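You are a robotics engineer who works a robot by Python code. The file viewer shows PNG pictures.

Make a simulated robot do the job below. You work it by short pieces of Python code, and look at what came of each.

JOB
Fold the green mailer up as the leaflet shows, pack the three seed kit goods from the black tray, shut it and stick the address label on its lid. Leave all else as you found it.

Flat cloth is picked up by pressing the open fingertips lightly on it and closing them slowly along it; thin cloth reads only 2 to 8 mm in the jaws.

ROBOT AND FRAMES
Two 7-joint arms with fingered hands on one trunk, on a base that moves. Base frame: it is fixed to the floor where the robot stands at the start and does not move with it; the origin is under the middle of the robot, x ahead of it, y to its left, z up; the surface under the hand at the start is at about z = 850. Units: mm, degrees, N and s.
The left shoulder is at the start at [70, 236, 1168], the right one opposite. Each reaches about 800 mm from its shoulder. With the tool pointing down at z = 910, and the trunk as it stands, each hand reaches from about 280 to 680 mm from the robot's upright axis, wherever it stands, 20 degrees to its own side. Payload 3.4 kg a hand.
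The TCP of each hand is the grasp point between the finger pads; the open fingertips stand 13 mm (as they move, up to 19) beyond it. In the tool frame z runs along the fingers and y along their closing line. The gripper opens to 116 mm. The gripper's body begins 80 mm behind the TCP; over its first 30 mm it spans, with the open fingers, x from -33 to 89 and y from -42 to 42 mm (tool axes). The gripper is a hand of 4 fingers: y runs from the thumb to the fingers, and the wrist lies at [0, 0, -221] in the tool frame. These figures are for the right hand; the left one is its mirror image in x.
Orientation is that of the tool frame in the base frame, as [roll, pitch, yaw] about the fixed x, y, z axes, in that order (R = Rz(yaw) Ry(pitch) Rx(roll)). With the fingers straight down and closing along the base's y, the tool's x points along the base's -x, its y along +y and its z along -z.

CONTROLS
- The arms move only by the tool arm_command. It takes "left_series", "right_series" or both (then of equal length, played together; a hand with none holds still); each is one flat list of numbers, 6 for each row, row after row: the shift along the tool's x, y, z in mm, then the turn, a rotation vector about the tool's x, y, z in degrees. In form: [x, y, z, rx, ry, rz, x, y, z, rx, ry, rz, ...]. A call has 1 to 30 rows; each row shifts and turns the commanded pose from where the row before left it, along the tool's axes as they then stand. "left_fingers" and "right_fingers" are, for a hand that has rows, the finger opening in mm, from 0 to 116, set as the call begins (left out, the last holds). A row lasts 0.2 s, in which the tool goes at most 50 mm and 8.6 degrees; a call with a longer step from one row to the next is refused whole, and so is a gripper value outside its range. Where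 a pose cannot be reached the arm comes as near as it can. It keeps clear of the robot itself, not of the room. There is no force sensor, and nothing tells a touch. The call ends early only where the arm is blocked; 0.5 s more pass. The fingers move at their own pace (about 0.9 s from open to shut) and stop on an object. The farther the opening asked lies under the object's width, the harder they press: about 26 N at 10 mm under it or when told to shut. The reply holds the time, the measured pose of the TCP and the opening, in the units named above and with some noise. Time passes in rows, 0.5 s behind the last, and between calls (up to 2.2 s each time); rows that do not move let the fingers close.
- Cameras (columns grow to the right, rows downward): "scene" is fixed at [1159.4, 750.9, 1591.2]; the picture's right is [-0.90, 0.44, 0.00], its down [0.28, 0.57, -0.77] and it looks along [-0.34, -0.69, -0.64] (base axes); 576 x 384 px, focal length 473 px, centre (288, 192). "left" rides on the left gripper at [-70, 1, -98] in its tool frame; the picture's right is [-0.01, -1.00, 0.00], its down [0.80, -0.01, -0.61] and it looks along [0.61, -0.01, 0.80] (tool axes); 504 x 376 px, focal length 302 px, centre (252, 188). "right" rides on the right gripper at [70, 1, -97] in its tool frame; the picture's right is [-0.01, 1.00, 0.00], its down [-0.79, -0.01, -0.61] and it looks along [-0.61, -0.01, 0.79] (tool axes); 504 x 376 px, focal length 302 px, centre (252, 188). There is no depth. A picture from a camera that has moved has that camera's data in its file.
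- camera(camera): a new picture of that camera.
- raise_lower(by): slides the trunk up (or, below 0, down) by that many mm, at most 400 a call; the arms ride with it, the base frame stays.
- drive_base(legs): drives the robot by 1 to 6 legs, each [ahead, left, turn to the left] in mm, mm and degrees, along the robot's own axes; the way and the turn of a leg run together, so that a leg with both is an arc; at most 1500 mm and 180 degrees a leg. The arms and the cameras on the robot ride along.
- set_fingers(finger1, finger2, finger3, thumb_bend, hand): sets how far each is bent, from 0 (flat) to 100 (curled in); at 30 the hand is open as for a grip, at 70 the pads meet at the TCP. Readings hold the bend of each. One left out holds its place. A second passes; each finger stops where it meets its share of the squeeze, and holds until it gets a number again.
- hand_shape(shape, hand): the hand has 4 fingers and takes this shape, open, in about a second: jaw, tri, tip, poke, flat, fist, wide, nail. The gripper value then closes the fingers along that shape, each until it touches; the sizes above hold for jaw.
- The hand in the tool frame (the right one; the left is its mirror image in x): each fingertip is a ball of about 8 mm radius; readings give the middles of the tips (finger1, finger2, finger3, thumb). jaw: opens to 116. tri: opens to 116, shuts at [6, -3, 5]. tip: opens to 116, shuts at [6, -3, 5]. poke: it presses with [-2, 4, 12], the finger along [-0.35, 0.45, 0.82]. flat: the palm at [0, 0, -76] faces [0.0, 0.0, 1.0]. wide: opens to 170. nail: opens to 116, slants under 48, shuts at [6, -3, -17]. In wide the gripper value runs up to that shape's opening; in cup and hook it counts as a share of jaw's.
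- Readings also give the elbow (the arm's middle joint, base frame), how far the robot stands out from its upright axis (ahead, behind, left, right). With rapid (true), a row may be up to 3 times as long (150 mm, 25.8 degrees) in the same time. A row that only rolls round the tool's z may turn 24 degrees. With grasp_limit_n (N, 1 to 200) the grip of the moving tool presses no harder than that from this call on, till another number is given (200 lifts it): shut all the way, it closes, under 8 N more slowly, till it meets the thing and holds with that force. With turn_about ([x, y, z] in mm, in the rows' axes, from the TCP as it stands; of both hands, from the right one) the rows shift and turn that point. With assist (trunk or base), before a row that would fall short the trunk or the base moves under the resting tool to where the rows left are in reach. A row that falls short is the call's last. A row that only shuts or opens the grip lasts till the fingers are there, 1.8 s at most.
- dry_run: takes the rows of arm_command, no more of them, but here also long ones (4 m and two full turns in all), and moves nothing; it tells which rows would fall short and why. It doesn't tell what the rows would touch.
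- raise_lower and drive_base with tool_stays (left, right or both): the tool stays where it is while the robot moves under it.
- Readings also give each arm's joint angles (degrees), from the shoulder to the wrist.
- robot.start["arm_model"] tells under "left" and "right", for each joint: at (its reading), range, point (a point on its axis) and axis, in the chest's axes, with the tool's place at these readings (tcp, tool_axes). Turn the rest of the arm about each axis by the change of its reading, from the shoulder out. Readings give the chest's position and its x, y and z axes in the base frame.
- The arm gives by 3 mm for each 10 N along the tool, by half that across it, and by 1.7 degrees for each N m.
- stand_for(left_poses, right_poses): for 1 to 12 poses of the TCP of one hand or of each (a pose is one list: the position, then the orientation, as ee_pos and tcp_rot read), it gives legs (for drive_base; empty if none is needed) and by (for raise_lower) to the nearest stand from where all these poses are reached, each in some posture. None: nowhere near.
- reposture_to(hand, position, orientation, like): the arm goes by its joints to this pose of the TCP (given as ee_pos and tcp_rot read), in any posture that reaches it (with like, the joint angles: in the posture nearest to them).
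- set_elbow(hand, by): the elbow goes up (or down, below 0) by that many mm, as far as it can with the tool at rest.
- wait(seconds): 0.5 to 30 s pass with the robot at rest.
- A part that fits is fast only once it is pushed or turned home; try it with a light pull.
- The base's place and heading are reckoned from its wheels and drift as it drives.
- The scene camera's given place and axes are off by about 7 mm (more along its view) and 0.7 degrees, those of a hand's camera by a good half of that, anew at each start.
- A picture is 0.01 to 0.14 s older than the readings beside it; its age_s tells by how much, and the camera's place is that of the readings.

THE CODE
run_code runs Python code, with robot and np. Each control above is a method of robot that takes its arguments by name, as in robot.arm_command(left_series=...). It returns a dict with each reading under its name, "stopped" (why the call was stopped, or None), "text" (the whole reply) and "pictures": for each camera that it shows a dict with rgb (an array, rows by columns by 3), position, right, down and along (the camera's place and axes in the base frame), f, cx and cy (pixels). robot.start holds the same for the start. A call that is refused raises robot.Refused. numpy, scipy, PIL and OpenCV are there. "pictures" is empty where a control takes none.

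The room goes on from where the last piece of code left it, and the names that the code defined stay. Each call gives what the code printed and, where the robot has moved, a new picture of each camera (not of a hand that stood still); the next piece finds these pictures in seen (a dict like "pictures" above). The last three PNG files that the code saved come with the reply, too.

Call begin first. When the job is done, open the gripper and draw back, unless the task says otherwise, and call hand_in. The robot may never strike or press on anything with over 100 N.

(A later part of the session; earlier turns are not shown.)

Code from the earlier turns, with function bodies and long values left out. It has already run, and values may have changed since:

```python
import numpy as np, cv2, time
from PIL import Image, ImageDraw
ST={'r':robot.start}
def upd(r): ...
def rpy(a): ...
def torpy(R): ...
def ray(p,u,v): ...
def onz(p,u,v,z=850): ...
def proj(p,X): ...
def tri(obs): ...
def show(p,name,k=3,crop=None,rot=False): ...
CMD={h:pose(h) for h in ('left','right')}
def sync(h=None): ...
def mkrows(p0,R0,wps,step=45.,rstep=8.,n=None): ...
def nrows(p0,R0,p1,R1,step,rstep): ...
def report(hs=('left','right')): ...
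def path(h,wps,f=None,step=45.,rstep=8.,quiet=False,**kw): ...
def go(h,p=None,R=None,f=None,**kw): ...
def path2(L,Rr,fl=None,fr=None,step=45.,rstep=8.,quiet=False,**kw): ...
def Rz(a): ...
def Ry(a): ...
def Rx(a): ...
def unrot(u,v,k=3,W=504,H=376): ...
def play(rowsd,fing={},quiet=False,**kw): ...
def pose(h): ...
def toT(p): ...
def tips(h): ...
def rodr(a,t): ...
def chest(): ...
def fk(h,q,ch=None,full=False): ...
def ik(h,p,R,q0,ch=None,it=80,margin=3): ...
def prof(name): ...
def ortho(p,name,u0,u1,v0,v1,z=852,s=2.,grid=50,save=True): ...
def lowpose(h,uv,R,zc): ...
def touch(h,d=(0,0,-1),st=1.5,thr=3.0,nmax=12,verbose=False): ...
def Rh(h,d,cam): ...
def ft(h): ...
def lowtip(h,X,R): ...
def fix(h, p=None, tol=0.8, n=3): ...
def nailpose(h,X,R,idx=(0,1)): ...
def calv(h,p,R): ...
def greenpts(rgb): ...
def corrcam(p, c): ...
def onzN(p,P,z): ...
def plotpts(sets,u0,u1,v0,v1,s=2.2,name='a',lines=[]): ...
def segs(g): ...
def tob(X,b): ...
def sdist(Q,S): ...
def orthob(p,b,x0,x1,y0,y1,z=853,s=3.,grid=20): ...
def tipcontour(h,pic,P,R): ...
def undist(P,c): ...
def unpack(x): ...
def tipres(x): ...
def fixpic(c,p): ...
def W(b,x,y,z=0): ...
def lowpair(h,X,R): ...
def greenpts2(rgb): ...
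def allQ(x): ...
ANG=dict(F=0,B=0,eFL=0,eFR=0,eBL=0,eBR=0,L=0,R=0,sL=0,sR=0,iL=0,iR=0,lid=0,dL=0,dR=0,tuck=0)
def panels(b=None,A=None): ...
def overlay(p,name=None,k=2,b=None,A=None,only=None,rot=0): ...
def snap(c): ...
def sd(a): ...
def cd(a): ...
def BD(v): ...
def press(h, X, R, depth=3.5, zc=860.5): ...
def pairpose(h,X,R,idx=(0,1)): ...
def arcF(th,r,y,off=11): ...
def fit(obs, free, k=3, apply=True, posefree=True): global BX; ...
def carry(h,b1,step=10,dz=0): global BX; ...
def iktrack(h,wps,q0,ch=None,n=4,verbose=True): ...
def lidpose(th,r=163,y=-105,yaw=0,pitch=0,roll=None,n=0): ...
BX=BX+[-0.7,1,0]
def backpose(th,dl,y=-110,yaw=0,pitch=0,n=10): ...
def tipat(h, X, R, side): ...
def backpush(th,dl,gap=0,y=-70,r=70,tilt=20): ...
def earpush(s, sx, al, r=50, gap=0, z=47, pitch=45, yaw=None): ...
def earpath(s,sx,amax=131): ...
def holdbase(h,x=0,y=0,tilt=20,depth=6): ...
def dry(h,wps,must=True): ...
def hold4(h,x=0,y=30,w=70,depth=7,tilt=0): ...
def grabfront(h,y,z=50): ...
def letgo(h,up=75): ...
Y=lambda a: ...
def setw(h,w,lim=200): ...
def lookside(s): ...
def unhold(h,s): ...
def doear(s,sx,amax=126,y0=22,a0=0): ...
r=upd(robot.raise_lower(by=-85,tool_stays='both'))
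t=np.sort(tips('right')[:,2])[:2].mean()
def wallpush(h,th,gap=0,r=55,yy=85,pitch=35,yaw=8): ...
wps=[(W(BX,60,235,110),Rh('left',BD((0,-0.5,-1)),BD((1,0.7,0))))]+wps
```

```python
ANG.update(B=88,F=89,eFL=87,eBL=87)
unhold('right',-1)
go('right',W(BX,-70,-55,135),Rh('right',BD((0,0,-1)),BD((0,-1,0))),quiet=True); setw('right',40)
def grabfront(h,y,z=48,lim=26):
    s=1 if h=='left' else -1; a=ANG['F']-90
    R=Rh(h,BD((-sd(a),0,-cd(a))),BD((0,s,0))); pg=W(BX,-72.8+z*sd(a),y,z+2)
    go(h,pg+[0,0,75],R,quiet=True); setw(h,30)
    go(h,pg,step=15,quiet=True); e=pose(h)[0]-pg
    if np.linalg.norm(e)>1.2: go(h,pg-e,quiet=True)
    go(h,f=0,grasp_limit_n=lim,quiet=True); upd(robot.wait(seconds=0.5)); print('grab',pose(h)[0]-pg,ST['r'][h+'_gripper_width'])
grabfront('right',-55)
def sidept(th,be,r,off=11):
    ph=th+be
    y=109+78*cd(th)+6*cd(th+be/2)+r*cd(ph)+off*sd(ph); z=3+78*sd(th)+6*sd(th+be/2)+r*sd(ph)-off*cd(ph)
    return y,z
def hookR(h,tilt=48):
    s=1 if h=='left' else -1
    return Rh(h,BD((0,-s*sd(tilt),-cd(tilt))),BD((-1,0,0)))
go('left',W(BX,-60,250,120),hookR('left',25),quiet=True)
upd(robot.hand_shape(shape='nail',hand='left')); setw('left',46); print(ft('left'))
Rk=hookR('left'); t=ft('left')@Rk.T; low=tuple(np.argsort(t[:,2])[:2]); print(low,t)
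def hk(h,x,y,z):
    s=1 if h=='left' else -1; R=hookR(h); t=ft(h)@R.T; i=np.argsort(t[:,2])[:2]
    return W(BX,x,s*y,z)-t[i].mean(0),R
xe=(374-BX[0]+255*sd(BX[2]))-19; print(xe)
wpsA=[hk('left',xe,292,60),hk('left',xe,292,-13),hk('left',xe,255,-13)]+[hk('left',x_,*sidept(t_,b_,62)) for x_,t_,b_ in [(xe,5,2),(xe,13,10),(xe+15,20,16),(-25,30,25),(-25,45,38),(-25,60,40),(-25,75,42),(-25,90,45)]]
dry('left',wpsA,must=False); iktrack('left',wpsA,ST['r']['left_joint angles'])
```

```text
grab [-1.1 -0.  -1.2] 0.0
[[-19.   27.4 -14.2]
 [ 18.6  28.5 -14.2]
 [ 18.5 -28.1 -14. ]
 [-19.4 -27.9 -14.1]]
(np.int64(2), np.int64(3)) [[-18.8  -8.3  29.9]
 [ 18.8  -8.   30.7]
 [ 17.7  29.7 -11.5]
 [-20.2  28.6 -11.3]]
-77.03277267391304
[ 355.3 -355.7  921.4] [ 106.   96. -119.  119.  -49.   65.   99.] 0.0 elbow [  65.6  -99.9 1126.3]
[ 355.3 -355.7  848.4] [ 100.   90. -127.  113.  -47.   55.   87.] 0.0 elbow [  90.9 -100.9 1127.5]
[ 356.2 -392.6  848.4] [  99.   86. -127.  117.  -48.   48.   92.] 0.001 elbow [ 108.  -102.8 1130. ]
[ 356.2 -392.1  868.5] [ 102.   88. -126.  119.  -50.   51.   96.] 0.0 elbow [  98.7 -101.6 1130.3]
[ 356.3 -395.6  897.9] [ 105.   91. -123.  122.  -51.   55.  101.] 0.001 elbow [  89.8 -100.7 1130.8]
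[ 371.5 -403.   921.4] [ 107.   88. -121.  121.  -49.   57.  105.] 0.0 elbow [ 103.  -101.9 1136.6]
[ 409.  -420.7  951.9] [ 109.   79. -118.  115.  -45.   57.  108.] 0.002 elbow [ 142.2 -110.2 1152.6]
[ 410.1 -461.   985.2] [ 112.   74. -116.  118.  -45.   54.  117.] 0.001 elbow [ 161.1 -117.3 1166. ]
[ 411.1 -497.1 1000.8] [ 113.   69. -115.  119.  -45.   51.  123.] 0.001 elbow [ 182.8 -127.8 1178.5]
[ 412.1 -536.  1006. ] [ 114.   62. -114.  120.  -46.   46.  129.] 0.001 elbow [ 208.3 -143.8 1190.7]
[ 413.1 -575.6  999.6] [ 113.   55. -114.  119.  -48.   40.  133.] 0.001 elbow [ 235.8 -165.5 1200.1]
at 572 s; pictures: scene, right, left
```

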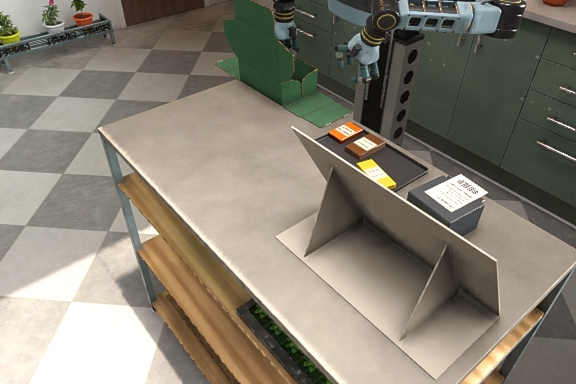

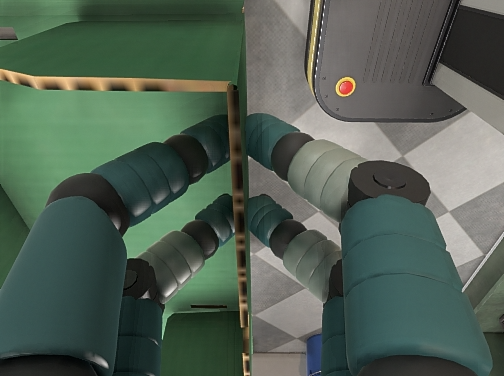

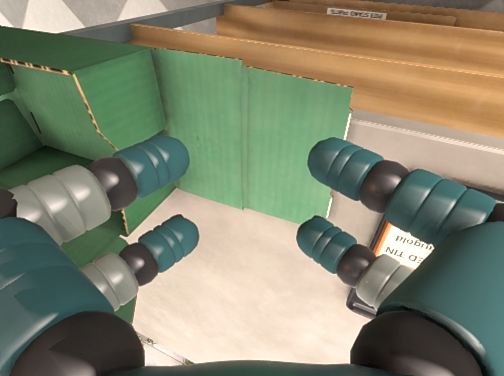

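```python
path('left',wpsA[:2],step=20,quiet=True); print(tips('left')); im0=overlay(snap('left'),k=1.5)
e=pose('left')[0]-CMD['left'][0]; e[1]=0
path('left',[(w[0]-e,w[1]) for w in wpsA[2:5]],step=10); print(tips('left'))
im1=overlay(snap('left'),k=1.5,A=dict(L=13,sL=5,iL=5)); Image.fromarray(np.hstack([im0,im1])).save('a.png')
```

```text
[[ 334.4 -362.8  878.4]
 [ 372.  -362.8  879.2]
 [ 371.1 -325.3  836.8]
 [ 333.2 -326.1  837.1]]
 left: p=[ 356.7 -396.9  895.5] err=[-1.7 -1.3 -2.3] rerr=[-0.2  0.1 -0.3] w=45.5 q=[ 100.4   90.8 -118.3  121.8  -50.6   55.5  101.1]
[[ 337.9 -404.9  925.4]
 [ 375.5 -404.9  926.2]
 [ 374.6 -367.3  883.9]
 [ 336.7 -368.2  884.1]]
at 576 s; pictures: scene, left, a.png
```

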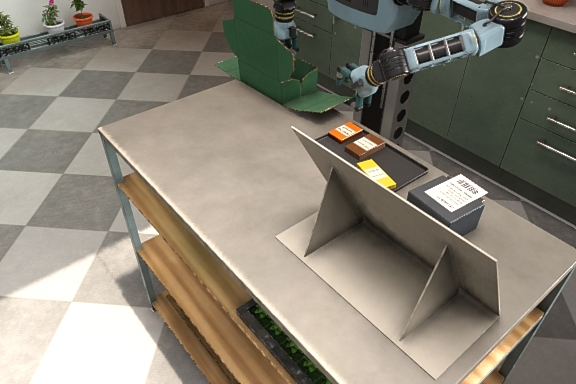

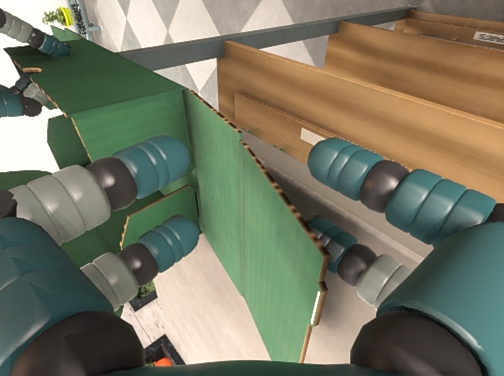

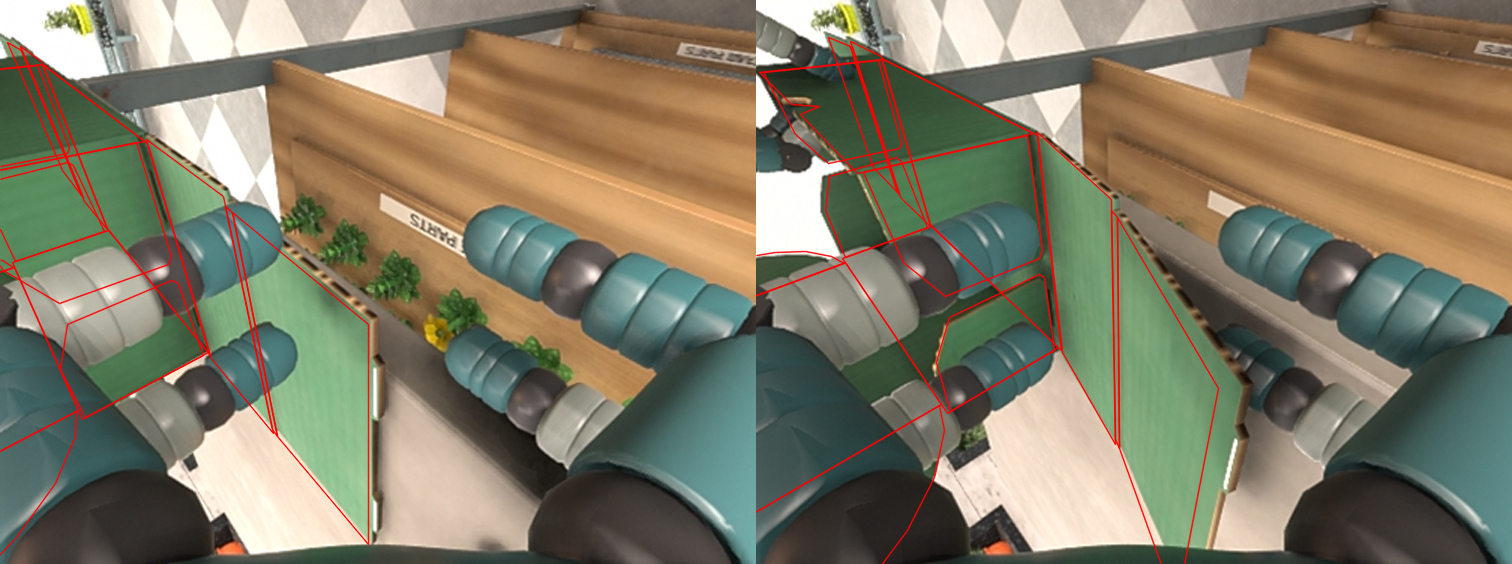

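```python
path('left',wpsA[5:9],step=10)
im0=overlay(snap('left'),k=1.5,A=dict(L=60,sL=20,iL=20)); im1=overlay(snap('scene'),A=dict(L=60,sL=20,iL=20),k=4)[0:564,800:1556]
Image.fromarray(np.hstack([im0,im1])).save('a.png')
```

```text
left: p=[ 410.1 -498.1 1000.9] err=[-0.9 -1.   0.1] rerr=[-0.1  0.1 -0.4] w=46.4 q=[ 110.    70.  -110.7  120.1  -46.9   51.7  124.2]
at 580 s; pictures: scene, left, a.png
```

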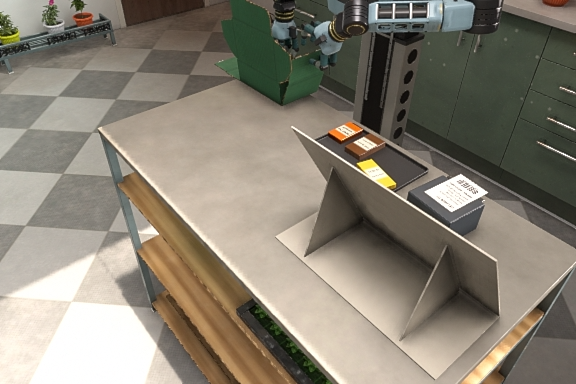

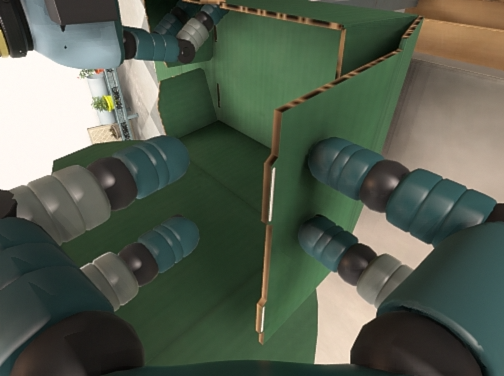

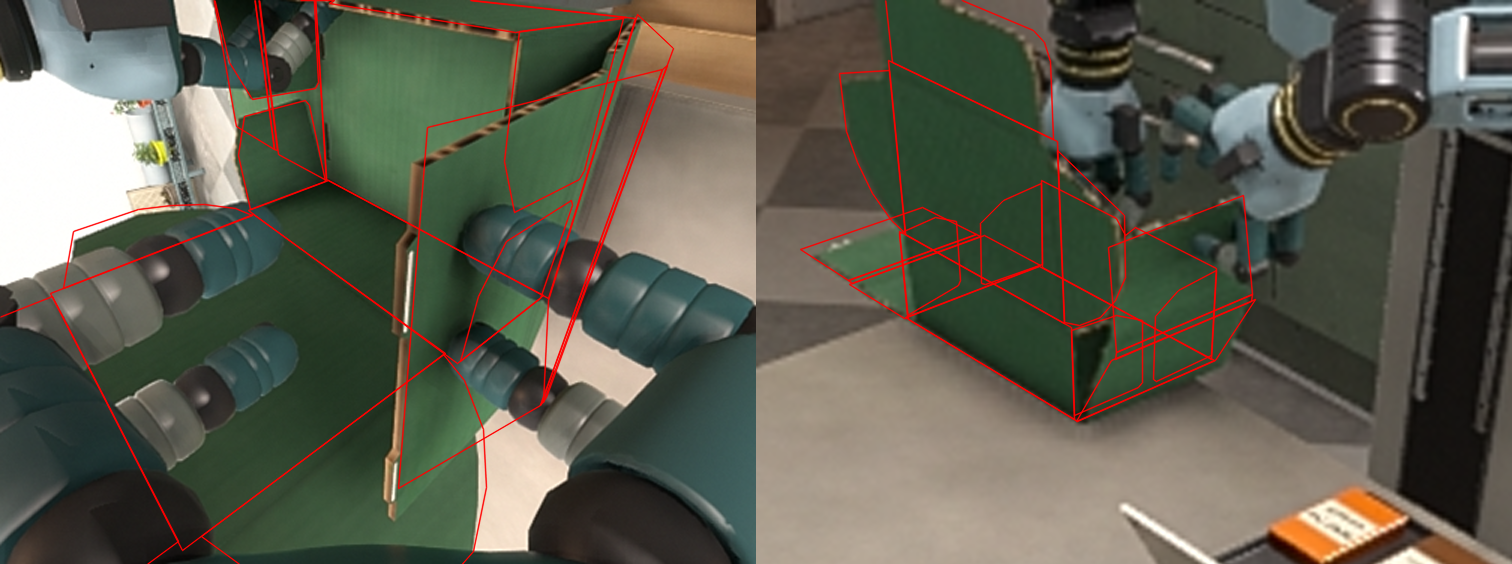

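```python
path('left',[hk('left',-25,*sidept(t_,b_,62)) for t_,b_ in [(75,32),(90,32)]],step=10)
im0=overlay(snap('left'),k=1.5,A=dict(L=90,sL=16,iL=16)); im1=overlay(snap('scene'),A=dict(L=90,sL=16,iL=16),k=4)[0:564,800:1556]
Image.fromarray(np.hstack([im0,im1])).save('a.png')
path('left',[hk('left',-25,*sidept(t_,b_,62)) for t_,b_ in [(75,20),(60,10),(48,0),(36,0)]],step=15,quiet=True)
overlay(snap('left'),'b',k=2,A=dict(L=50))
```

```text
left: p=[ 411.5 -563.3 1006.7] err=[-0.9 -0.4 -0.4] rerr=[-0.1  0.1 -0.4] w=45.5 q=[ 109.1   58.9 -108.   120.1  -50.3   44.6  134.9]
at 585 s; pictures: scene, left, a.png, b.png
```

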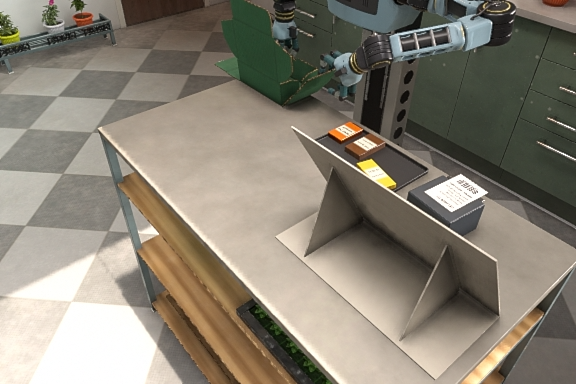

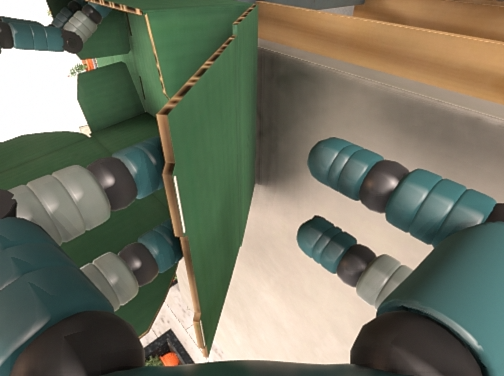

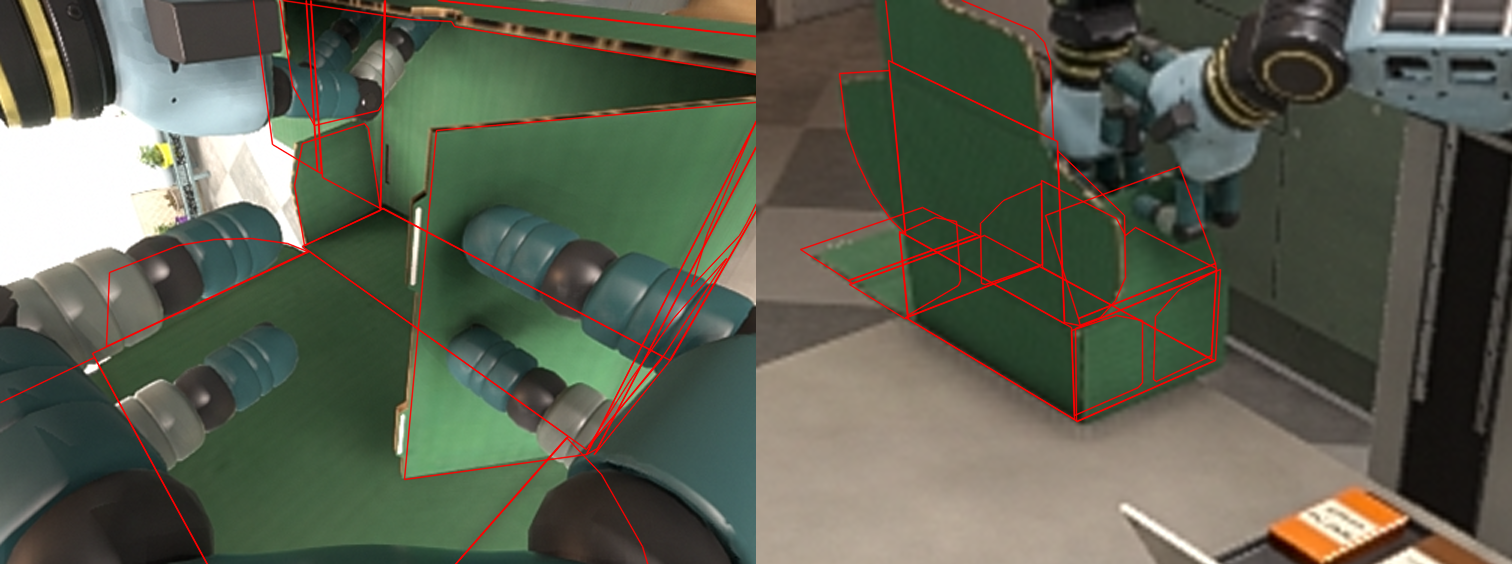

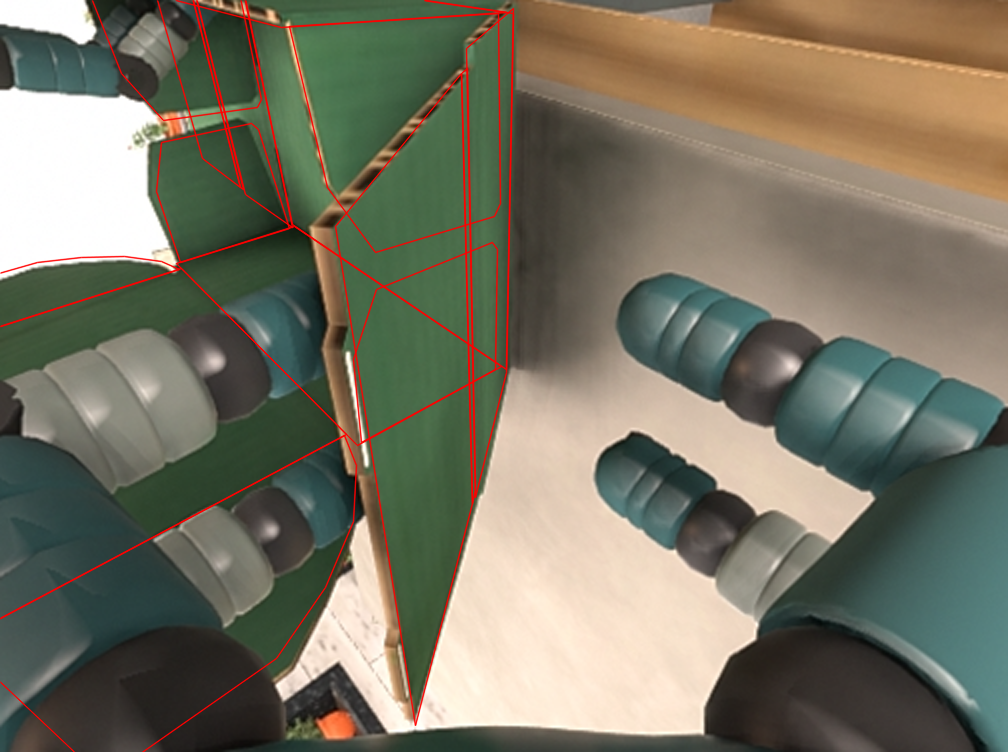

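```python
p1,R1=hk('left',-25,*sidept(45,0,62)); p2,_=hk('left',-25,*sidept(48,0,135))
path('left',[(p1,R1),(p2,R1)],step=20,quiet=True)
upd(robot.hand_shape(shape='jaw',hand='left'))
ANG['L']=55
letgo('right',up=80)
go('right',W(BX,-40,-230,140),hookR('right',20),quiet=True)
go('left',W(BX,-70,120,190),Rh('left',BD((0,0,-1)),BD((0,1,0))),quiet=True)
pl_=snap('left'); overlay(pl_,'a'); overlay(snap('right'),'b')
```

```text
at 597 s; pictures: scene, right, left, a.png, b.png
```

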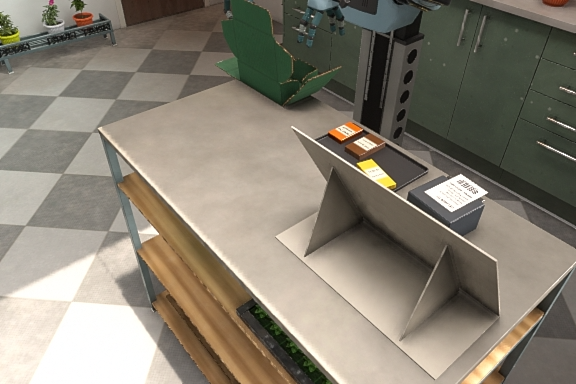

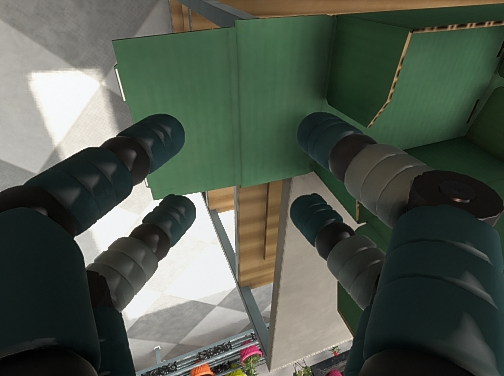

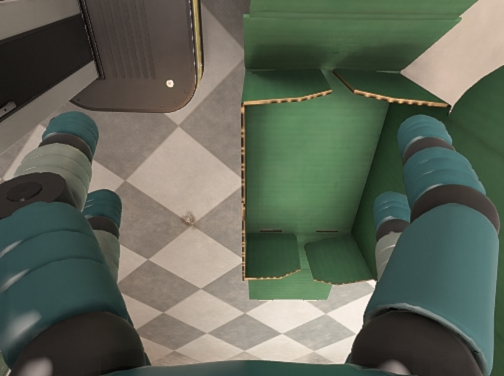

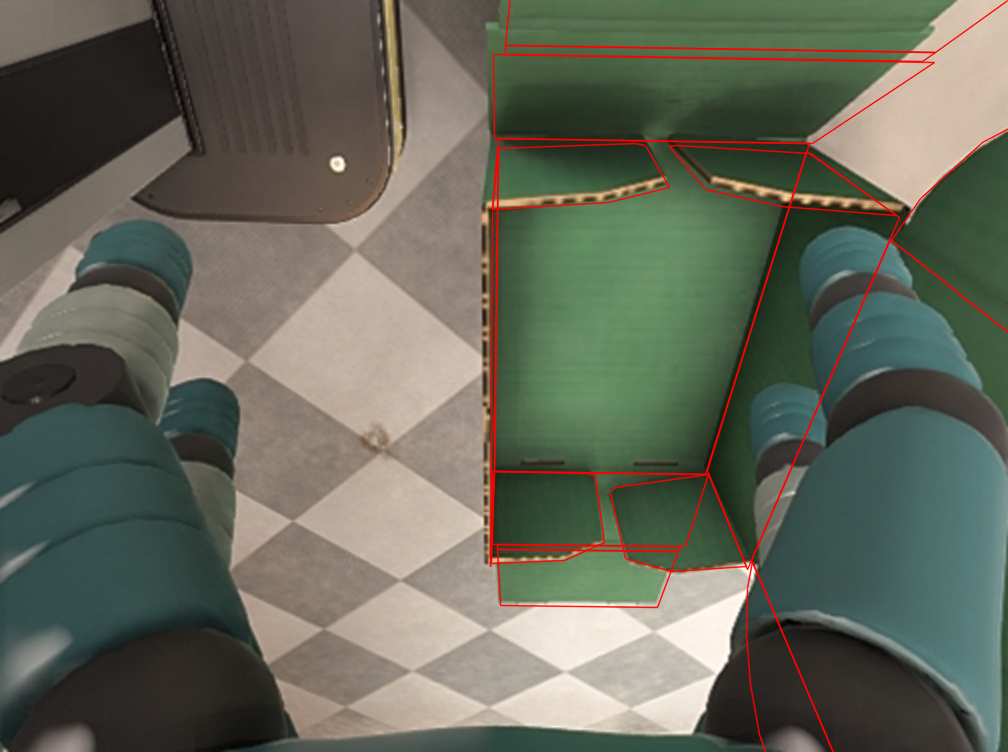

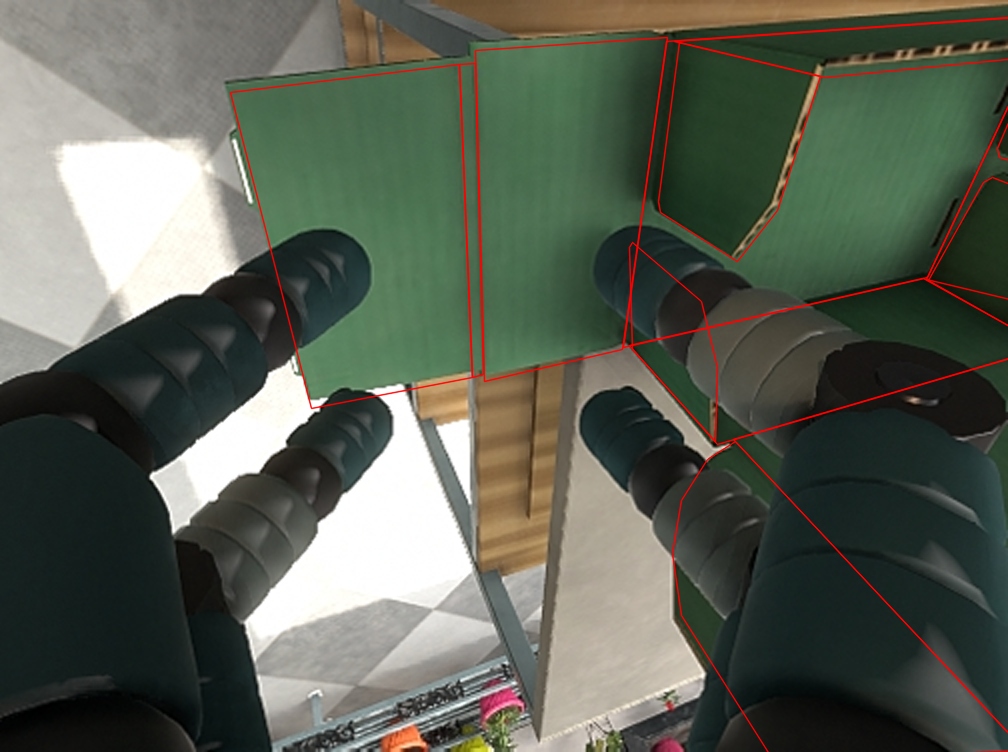

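```python
BX=np.array([437.0,-616,1.2]); ANG.update(L=49,B=86.5,F=88.5)
grabfront('left',55)
upd(robot.hand_shape(shape='nail',hand='right')); setw('right',46)
wpsA=[hk('right',-20,295,70),hk('right',-20,295,-14),hk('right',-20,255,-14)]+[hk('right',-20,*sidept(t_,b_,62)) for t_,b_ in [(5,0),(15,4),(30,12),(45,22),(60,26),(75,30),(90,32)]]
dry('right',wpsA)
path('right',wpsA[:2],step=25,quiet=True); path('right',wpsA[2:],step=11)
im0=overlay(snap('right'),k=1.5,A=dict(R=90,sR=16,iR=16)); im1=overlay(snap('left'),k=1.5,A=dict(R=90,sR=16,iR=16))
Image.fromarray(np.hstack([im0,im1])).save('a.png')
```

```text
grab [ 1.5  0.3 -0.2] 0.1
 right: p=[ 419.7 -672.5 1006.3] err=[ 1.6 -1.6  0.1] rerr=[ 0.3  0.  -0. ] w=45.4 q=[ 78.5  60.5 -73.9 117.5 -62.7  59.  138.7]
at 618 s; pictures: scene, right, left, a.png
```

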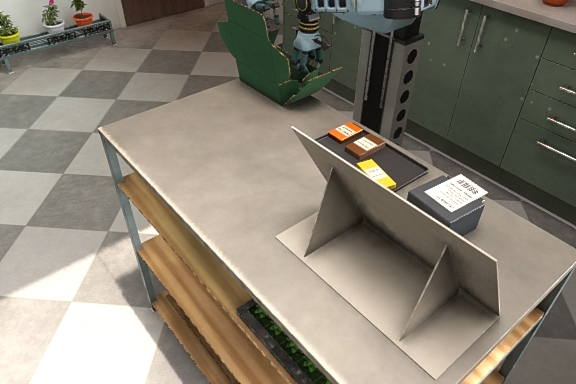

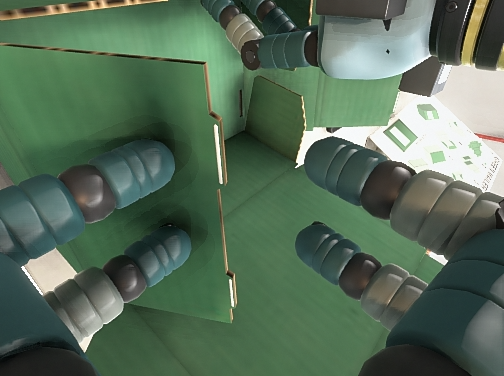

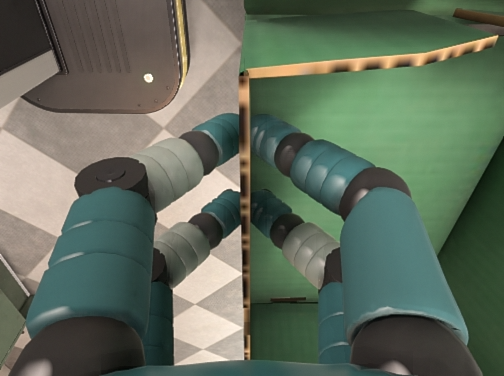

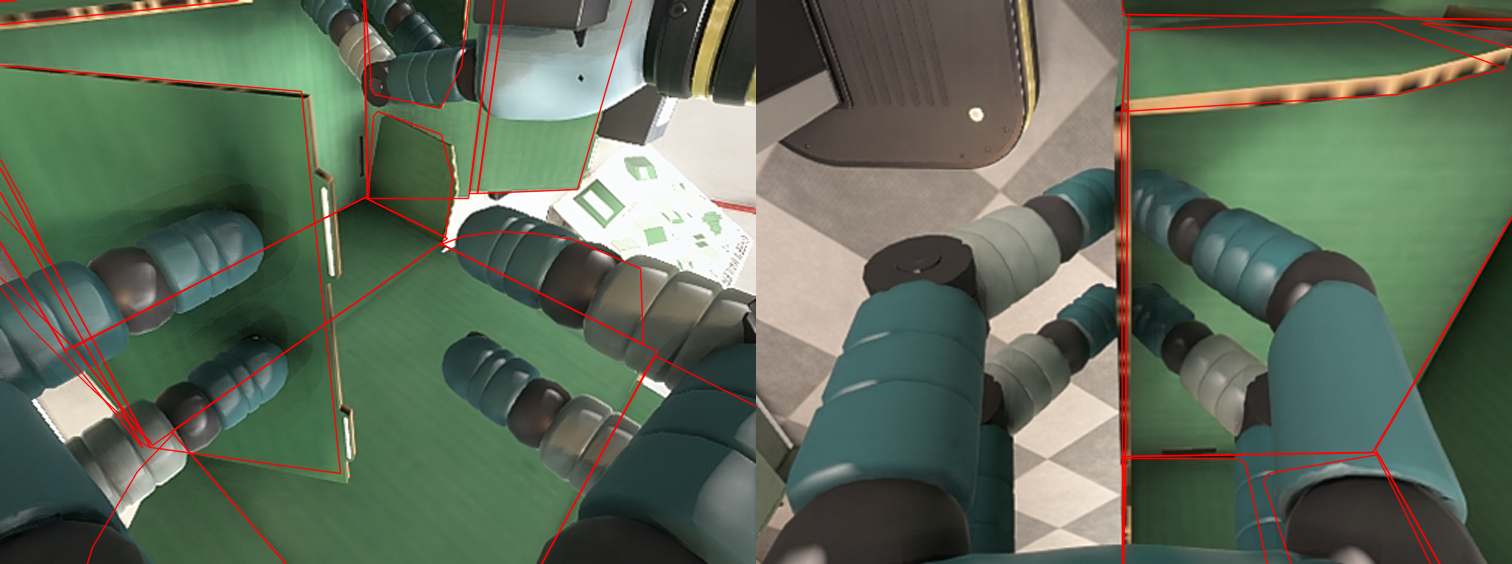

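```python
path('right',[hk('right',-20,*sidept(t_,b_,62)) for t_,b_ in [(75,20),(60,10),(45,0),(46,0)]]+[hk('right',-20,*sidept(47,0,135))],step=18,quiet=True)
upd(robot.hand_shape(shape='jaw',hand='right'))
ANG['R']=50
def innerball(be,r):
    H=np.array([109-6*sd(be/2),81+6*cd(be/2)]); return H+r*np.array([-sd(be),cd(be)])+10.5*np.array([cd(be),sd(be)])
def jawpose(h,I,O,x=5):
    s=1 if h=='left' else -1; I=np.array(I,float);O=np.array(O,float); d=I-O; L=np.linalg.norm(d); tl=np.degrees(np.arctan2(d[1],-d[0]))
    R=hookR(h,tl); M=(I+O)/2
    return (W(BX,x,s*M[0],M[1])-R[:,2]*5,R),L-16,tl
ROLL=[(45,58,50),(60,58,50),(75,58,50),(90,58,50),(102,58,50),(114,58,50),(126,57,49),(138,55,47),(150,50,44),(162,46,41),(172,44,39),(180,44,37)]
for be,r_,zo in ROLL: print(be,innerball(be,r_),np.round(jawpose('right',innerball(be,r_),(119.5,zo))[1:],1))
def rollapproach(h):
    I0=innerball(45,58); O0=np.array([119.5,50]); dd=O0-I0
    wp=[jawpose(h,np.array(sidept(t_,b_,58,off=o_)),np.array(sidept(t_,b_,58,off=o_))+dd)[0] for t_,b_,o_ in [(47,0,22),(55,5,11),(66,18,11),(78,28,11),(88,36,11)]]
    P,w,_=jawpose(h,I0,O0); return wp+[P],w
wp,w=rollapproach('right')
pre=(wp[0][0]+BD([0,-35,15]),wp[0][1])
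dry('right',[pre]+wp+[jawpose('right',innerball(be,r_),(119.5,zo))[0] for be,r_,zo in ROLL])
go('right',CMD['right'][0]+BD([0,-50,0]),quiet=True); go('right',*pre,quiet=True); setw('right',w)
path('right',wp,step=11)
ims=[overlay(snap('right'),k=1.5,A=dict(R=90,sR=22.5,iR=22.5))]
def rollstep(h,i,Yo=119.5):
    be,r_,zo=ROLL[i]; P,w,tl=jawpose(h,innerball(be,r_),(Yo,zo))
    go(h,*P,f=w if abs(w-ST['r'][h+'_gripper_width'])>3 else None,step=5,rstep=4,quiet=True)
    print(be,'err',pose(h)[0]-CMD[h][0],'w',round(w,1),ST['r'][h+'_gripper_width'])
for i in (1,2,3): rollstep('right',i)
ims.append(overlay(snap('right'),k=1.5,A=dict(R=90,sR=45,iR=45))); Image.fromarray(np.hstack(ims)).save('a.png')
overlay(snap('left'),'b',k=1.5,A=dict(R=90,sR=45,iR=45))
```

```text
45 [ 73.1 135. ] [80.8 61.4]
60 [ 61.  124.3] [78.5 51.8]
75 [ 52.  110.9] [74.9 42.1]
90 [46.8 95.7] [69.9 32.2]
102 [45.4 83. ] [65.1 24. ]
114 [46.7 70.3] [59.6 15.6]
126 [51.4 58.7] [52.8  8.1]
138 [58.8 49.3] [44.8  2.2]
150 [69.1 44.5] [34.4  0.6]
162 [78.9 41.4] [24.6  0.6]
172 [86.5 39.3] [17.   0.5]
180 [92.5 37. ] [11.  0.]
 right: p=[ 443.8 -718.   943.8] err=[-0.3 -1.4 -1.1] rerr=[ 0.6  0.1 -0. ] w=81.2 q=[ 64.9  66.2 -76.  107.1 -43.5  52.7 105.2]
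60 err [-0.4  1.4 -0.4] w 78.5 81.2
75 err [0.1 0.6 0.4] w 74.9 78.9
90 err [ 1.5  0.3 -0.4] w 69.9 62.1
at 634 s; pictures: scene, right, a.png, b.png
```

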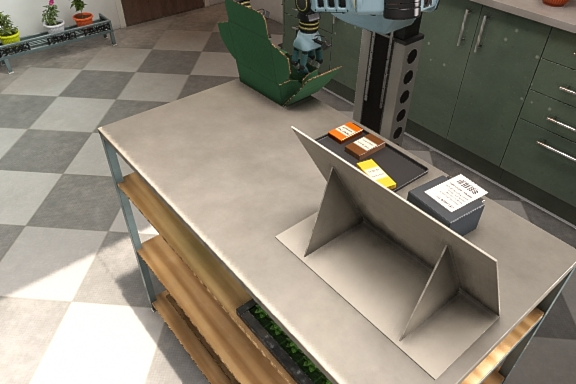

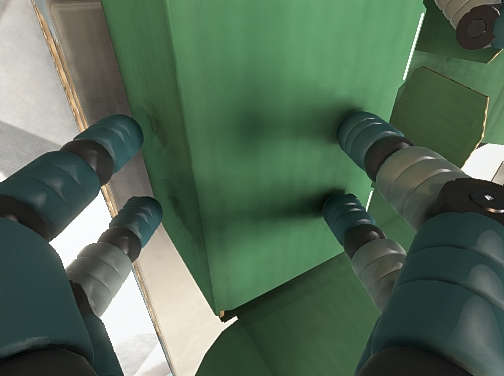

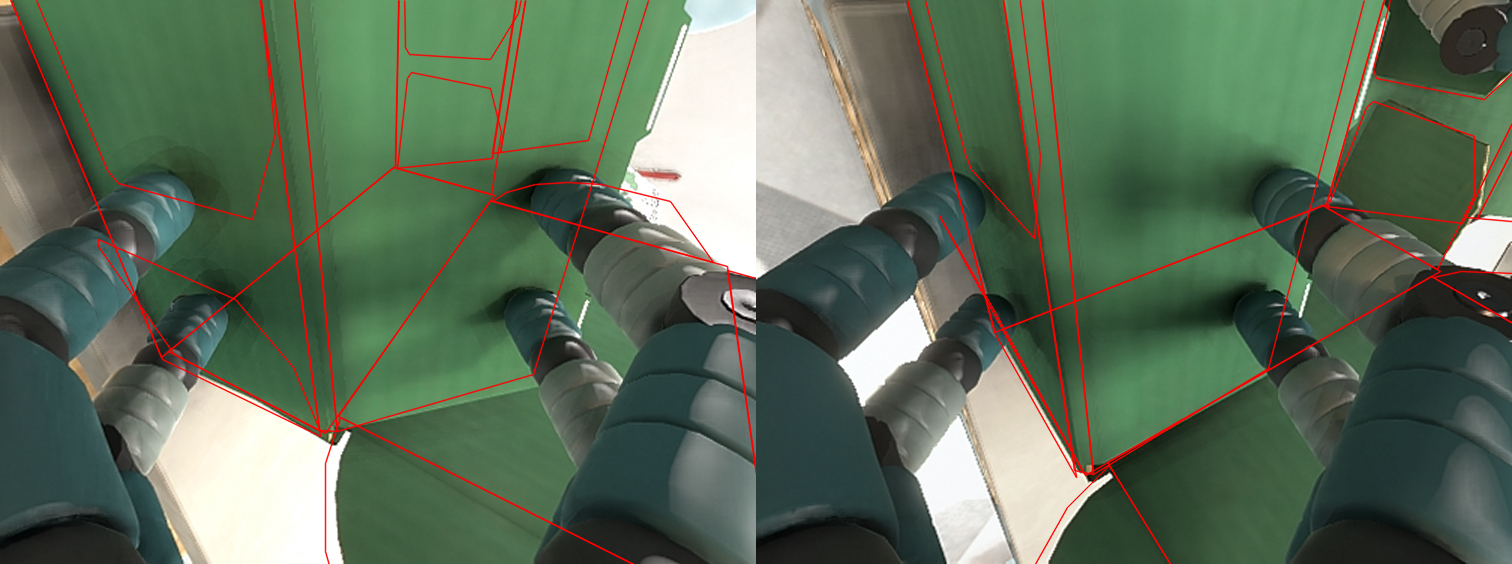

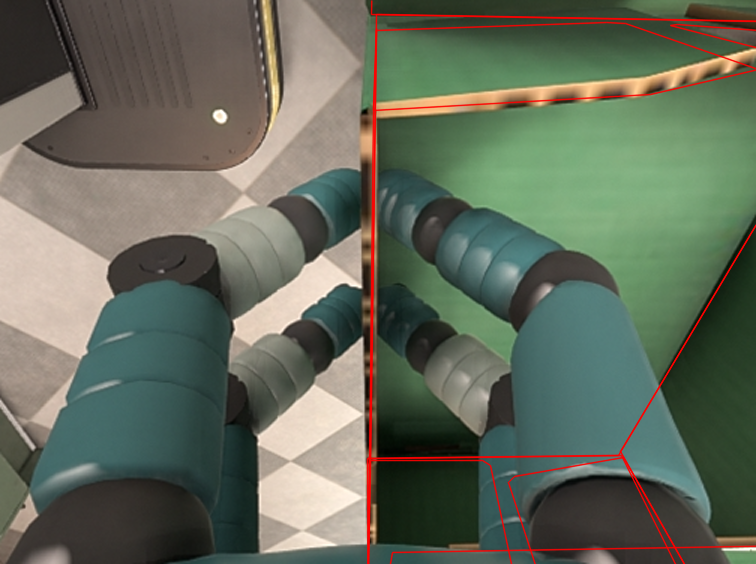

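```python
def tipsB(h):
    t=tips(h); q=tob(t,BX); return np.c_[q,t[:,2]-850]
print(tipsB('right'),ST['r']['right_bend'])
ims=[]
for i in (4,5,6,7):
    rollstep('right',i); print(tipsB('right')[:,1:].ravel())
    if i in (5,7): be=ROLL[i][0]; ims.append(overlay(snap('right'),k=1.5,A=dict(R=90,sR=be/2,iR=be/2)))
Image.fromarray(np.hstack(ims)).save('a.png')
overlay(snap('left'),'b',k=1.5,A=dict(R=90,sR=be/2,iR=be/2))
```

```text
[[ -12.3  -49.2   94.4]
 [  25.5  -48.8   94.2]
 [  25.4 -115.7   53. ]
 [ -11.6 -116.3   51.6]] [48.0, 48.0, 50.0, 49.0]
102 err [0.2 0.2 0.8] w 65.1 70.4
[ -43.1   85.8  -41.7   86.1 -122.2   51.  -121.7   49.7]
114 err [-0.3  0.6  1.4] w 59.6 59.6
[ -46.5   73.5  -46.4   73.2 -119.2   51.  -120.    51. ]
126 err [0.4 1.3 0.3] w 52.8 53.2
[ -49.8   59.7  -49.8   60.  -118.3   50.1 -118.7   49.4]
138 err [ 1.1 -0.   1.3] w 44.8 39.9
[ -64.4   50.6  -63.4   51.1 -116.3   49.5 -115.7   48.6]
at 638 s; pictures: scene, right, a.png, b.png
```

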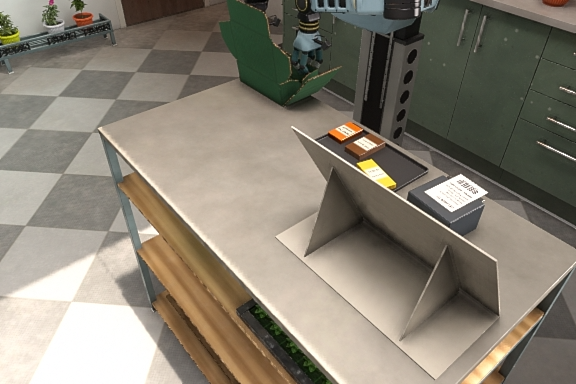

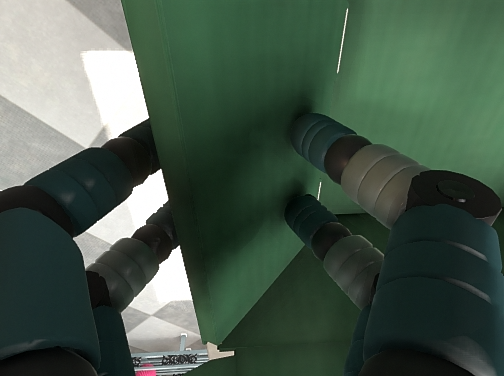

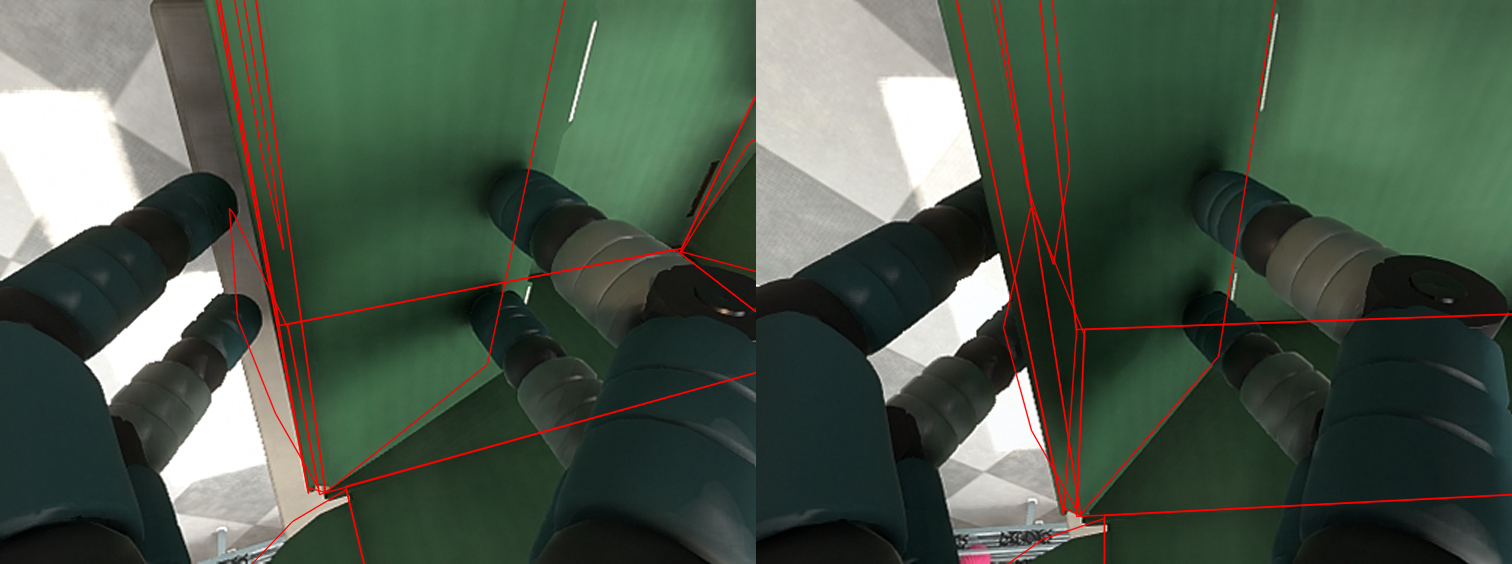

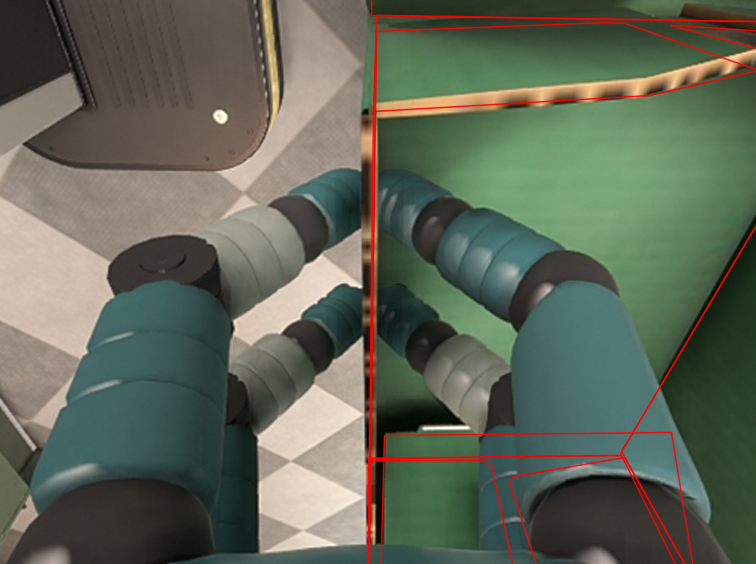

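```python
ims=[]
for i in (8,9,10,11):
    rollstep('right',i,Yo=119); print(tipsB('right')[:,1:].ravel())
    if i in (9,11): be=ROLL[i][0]; ims.append(overlay(snap('right'),k=1.5,A=dict(R=90,sR=be/2,iR=be/2))); p=snap('left'); ims.append(cv2.resize(p['rgb'][226:376,200:402],(756,564),interpolation=cv2.INTER_CUBIC))
Image.fromarray(np.vstack([np.hstack(ims[:2]),np.hstack(ims[2:])])).save('a.png')
```

```text
150 err [ 0.8 -0.   1.3] w 33.9 28.0
[ -76.3   48.1  -77.2   47.2 -113.9   47.1 -112.9   47.2]
162 err [0.  2.1 2.8] w 24.1 26.8
[ -83.5   47.   -82.1   47.6 -111.4   46.7 -113.1   46.3]
172 err [0.7 1.5 2.2] w 16.5 24.6
[ -89.7   45.1  -88.9   45.8 -114.    45.3 -113.5   46.1]
180 err [0.6 3.9 4. ] w 10.5 23.9
[ -90.2   44.6  -90.6   44.9 -113.    45.1 -114.    45.8]
at 642 s; pictures: scene, right, a.png
```

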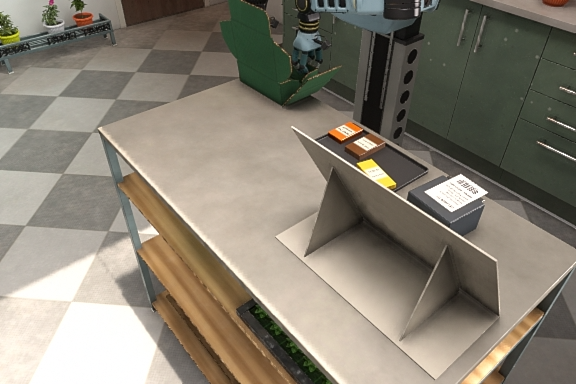

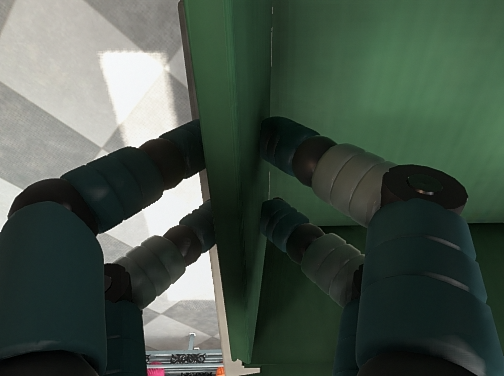

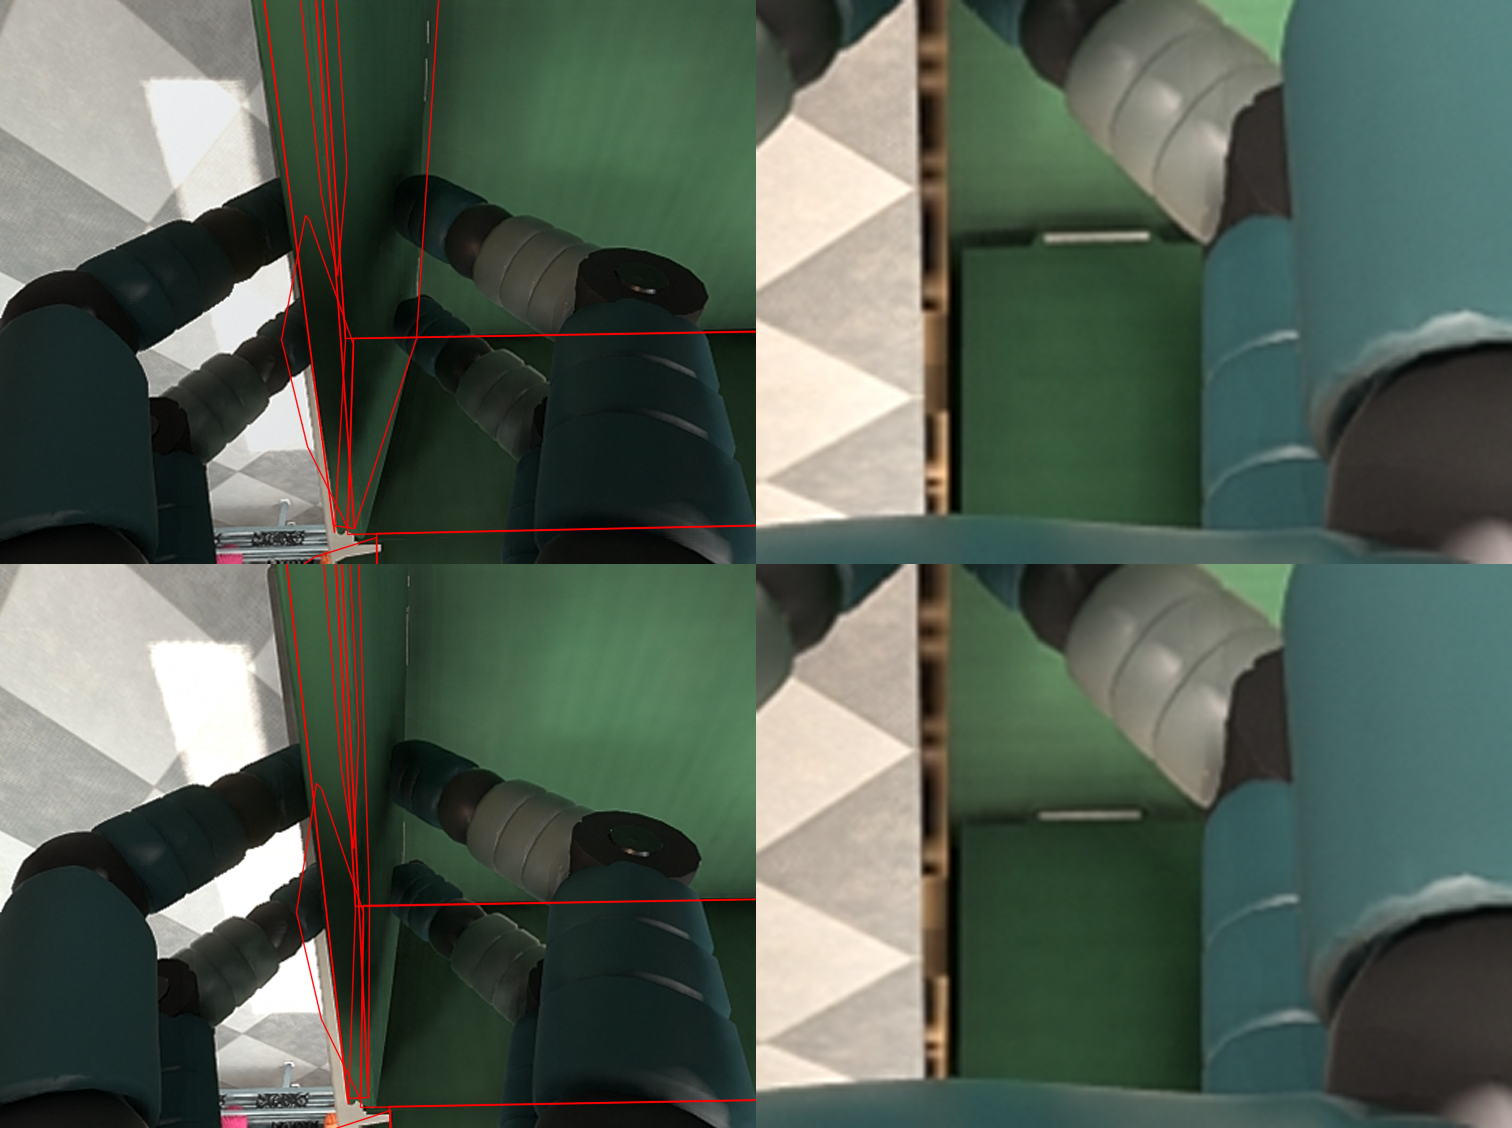

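```python
def tabview(h='left'):
    p=snap(h); return cv2.resize(p['rgb'][256:356,235:369],(756,564),interpolation=cv2.INTER_CUBIC)
go('right',CMD['right'][0]+BD([0,-2.5,5.5]),step=2); print(tipsB('right')[:,1:].ravel())
ims=[overlay(snap('right'),k=1.5,only=['base']),tabview()]
Image.fromarray(np.hstack(ims)).save('a.png')
```

```text
right: p=[ 444.9 -722.3  898.4] err=[0.6 1.8 0.9] rerr=[ 0.4  0.2 -0.5] w=23.3 q=[ 95.1  38.1 -98.4 106.6 -87.5  83.5 157.6]
[ -94.7   47.   -95.3   47.2 -117.7   47.5 -118.5   48.3]
at 643 s; pictures: scene, right, a.png
```

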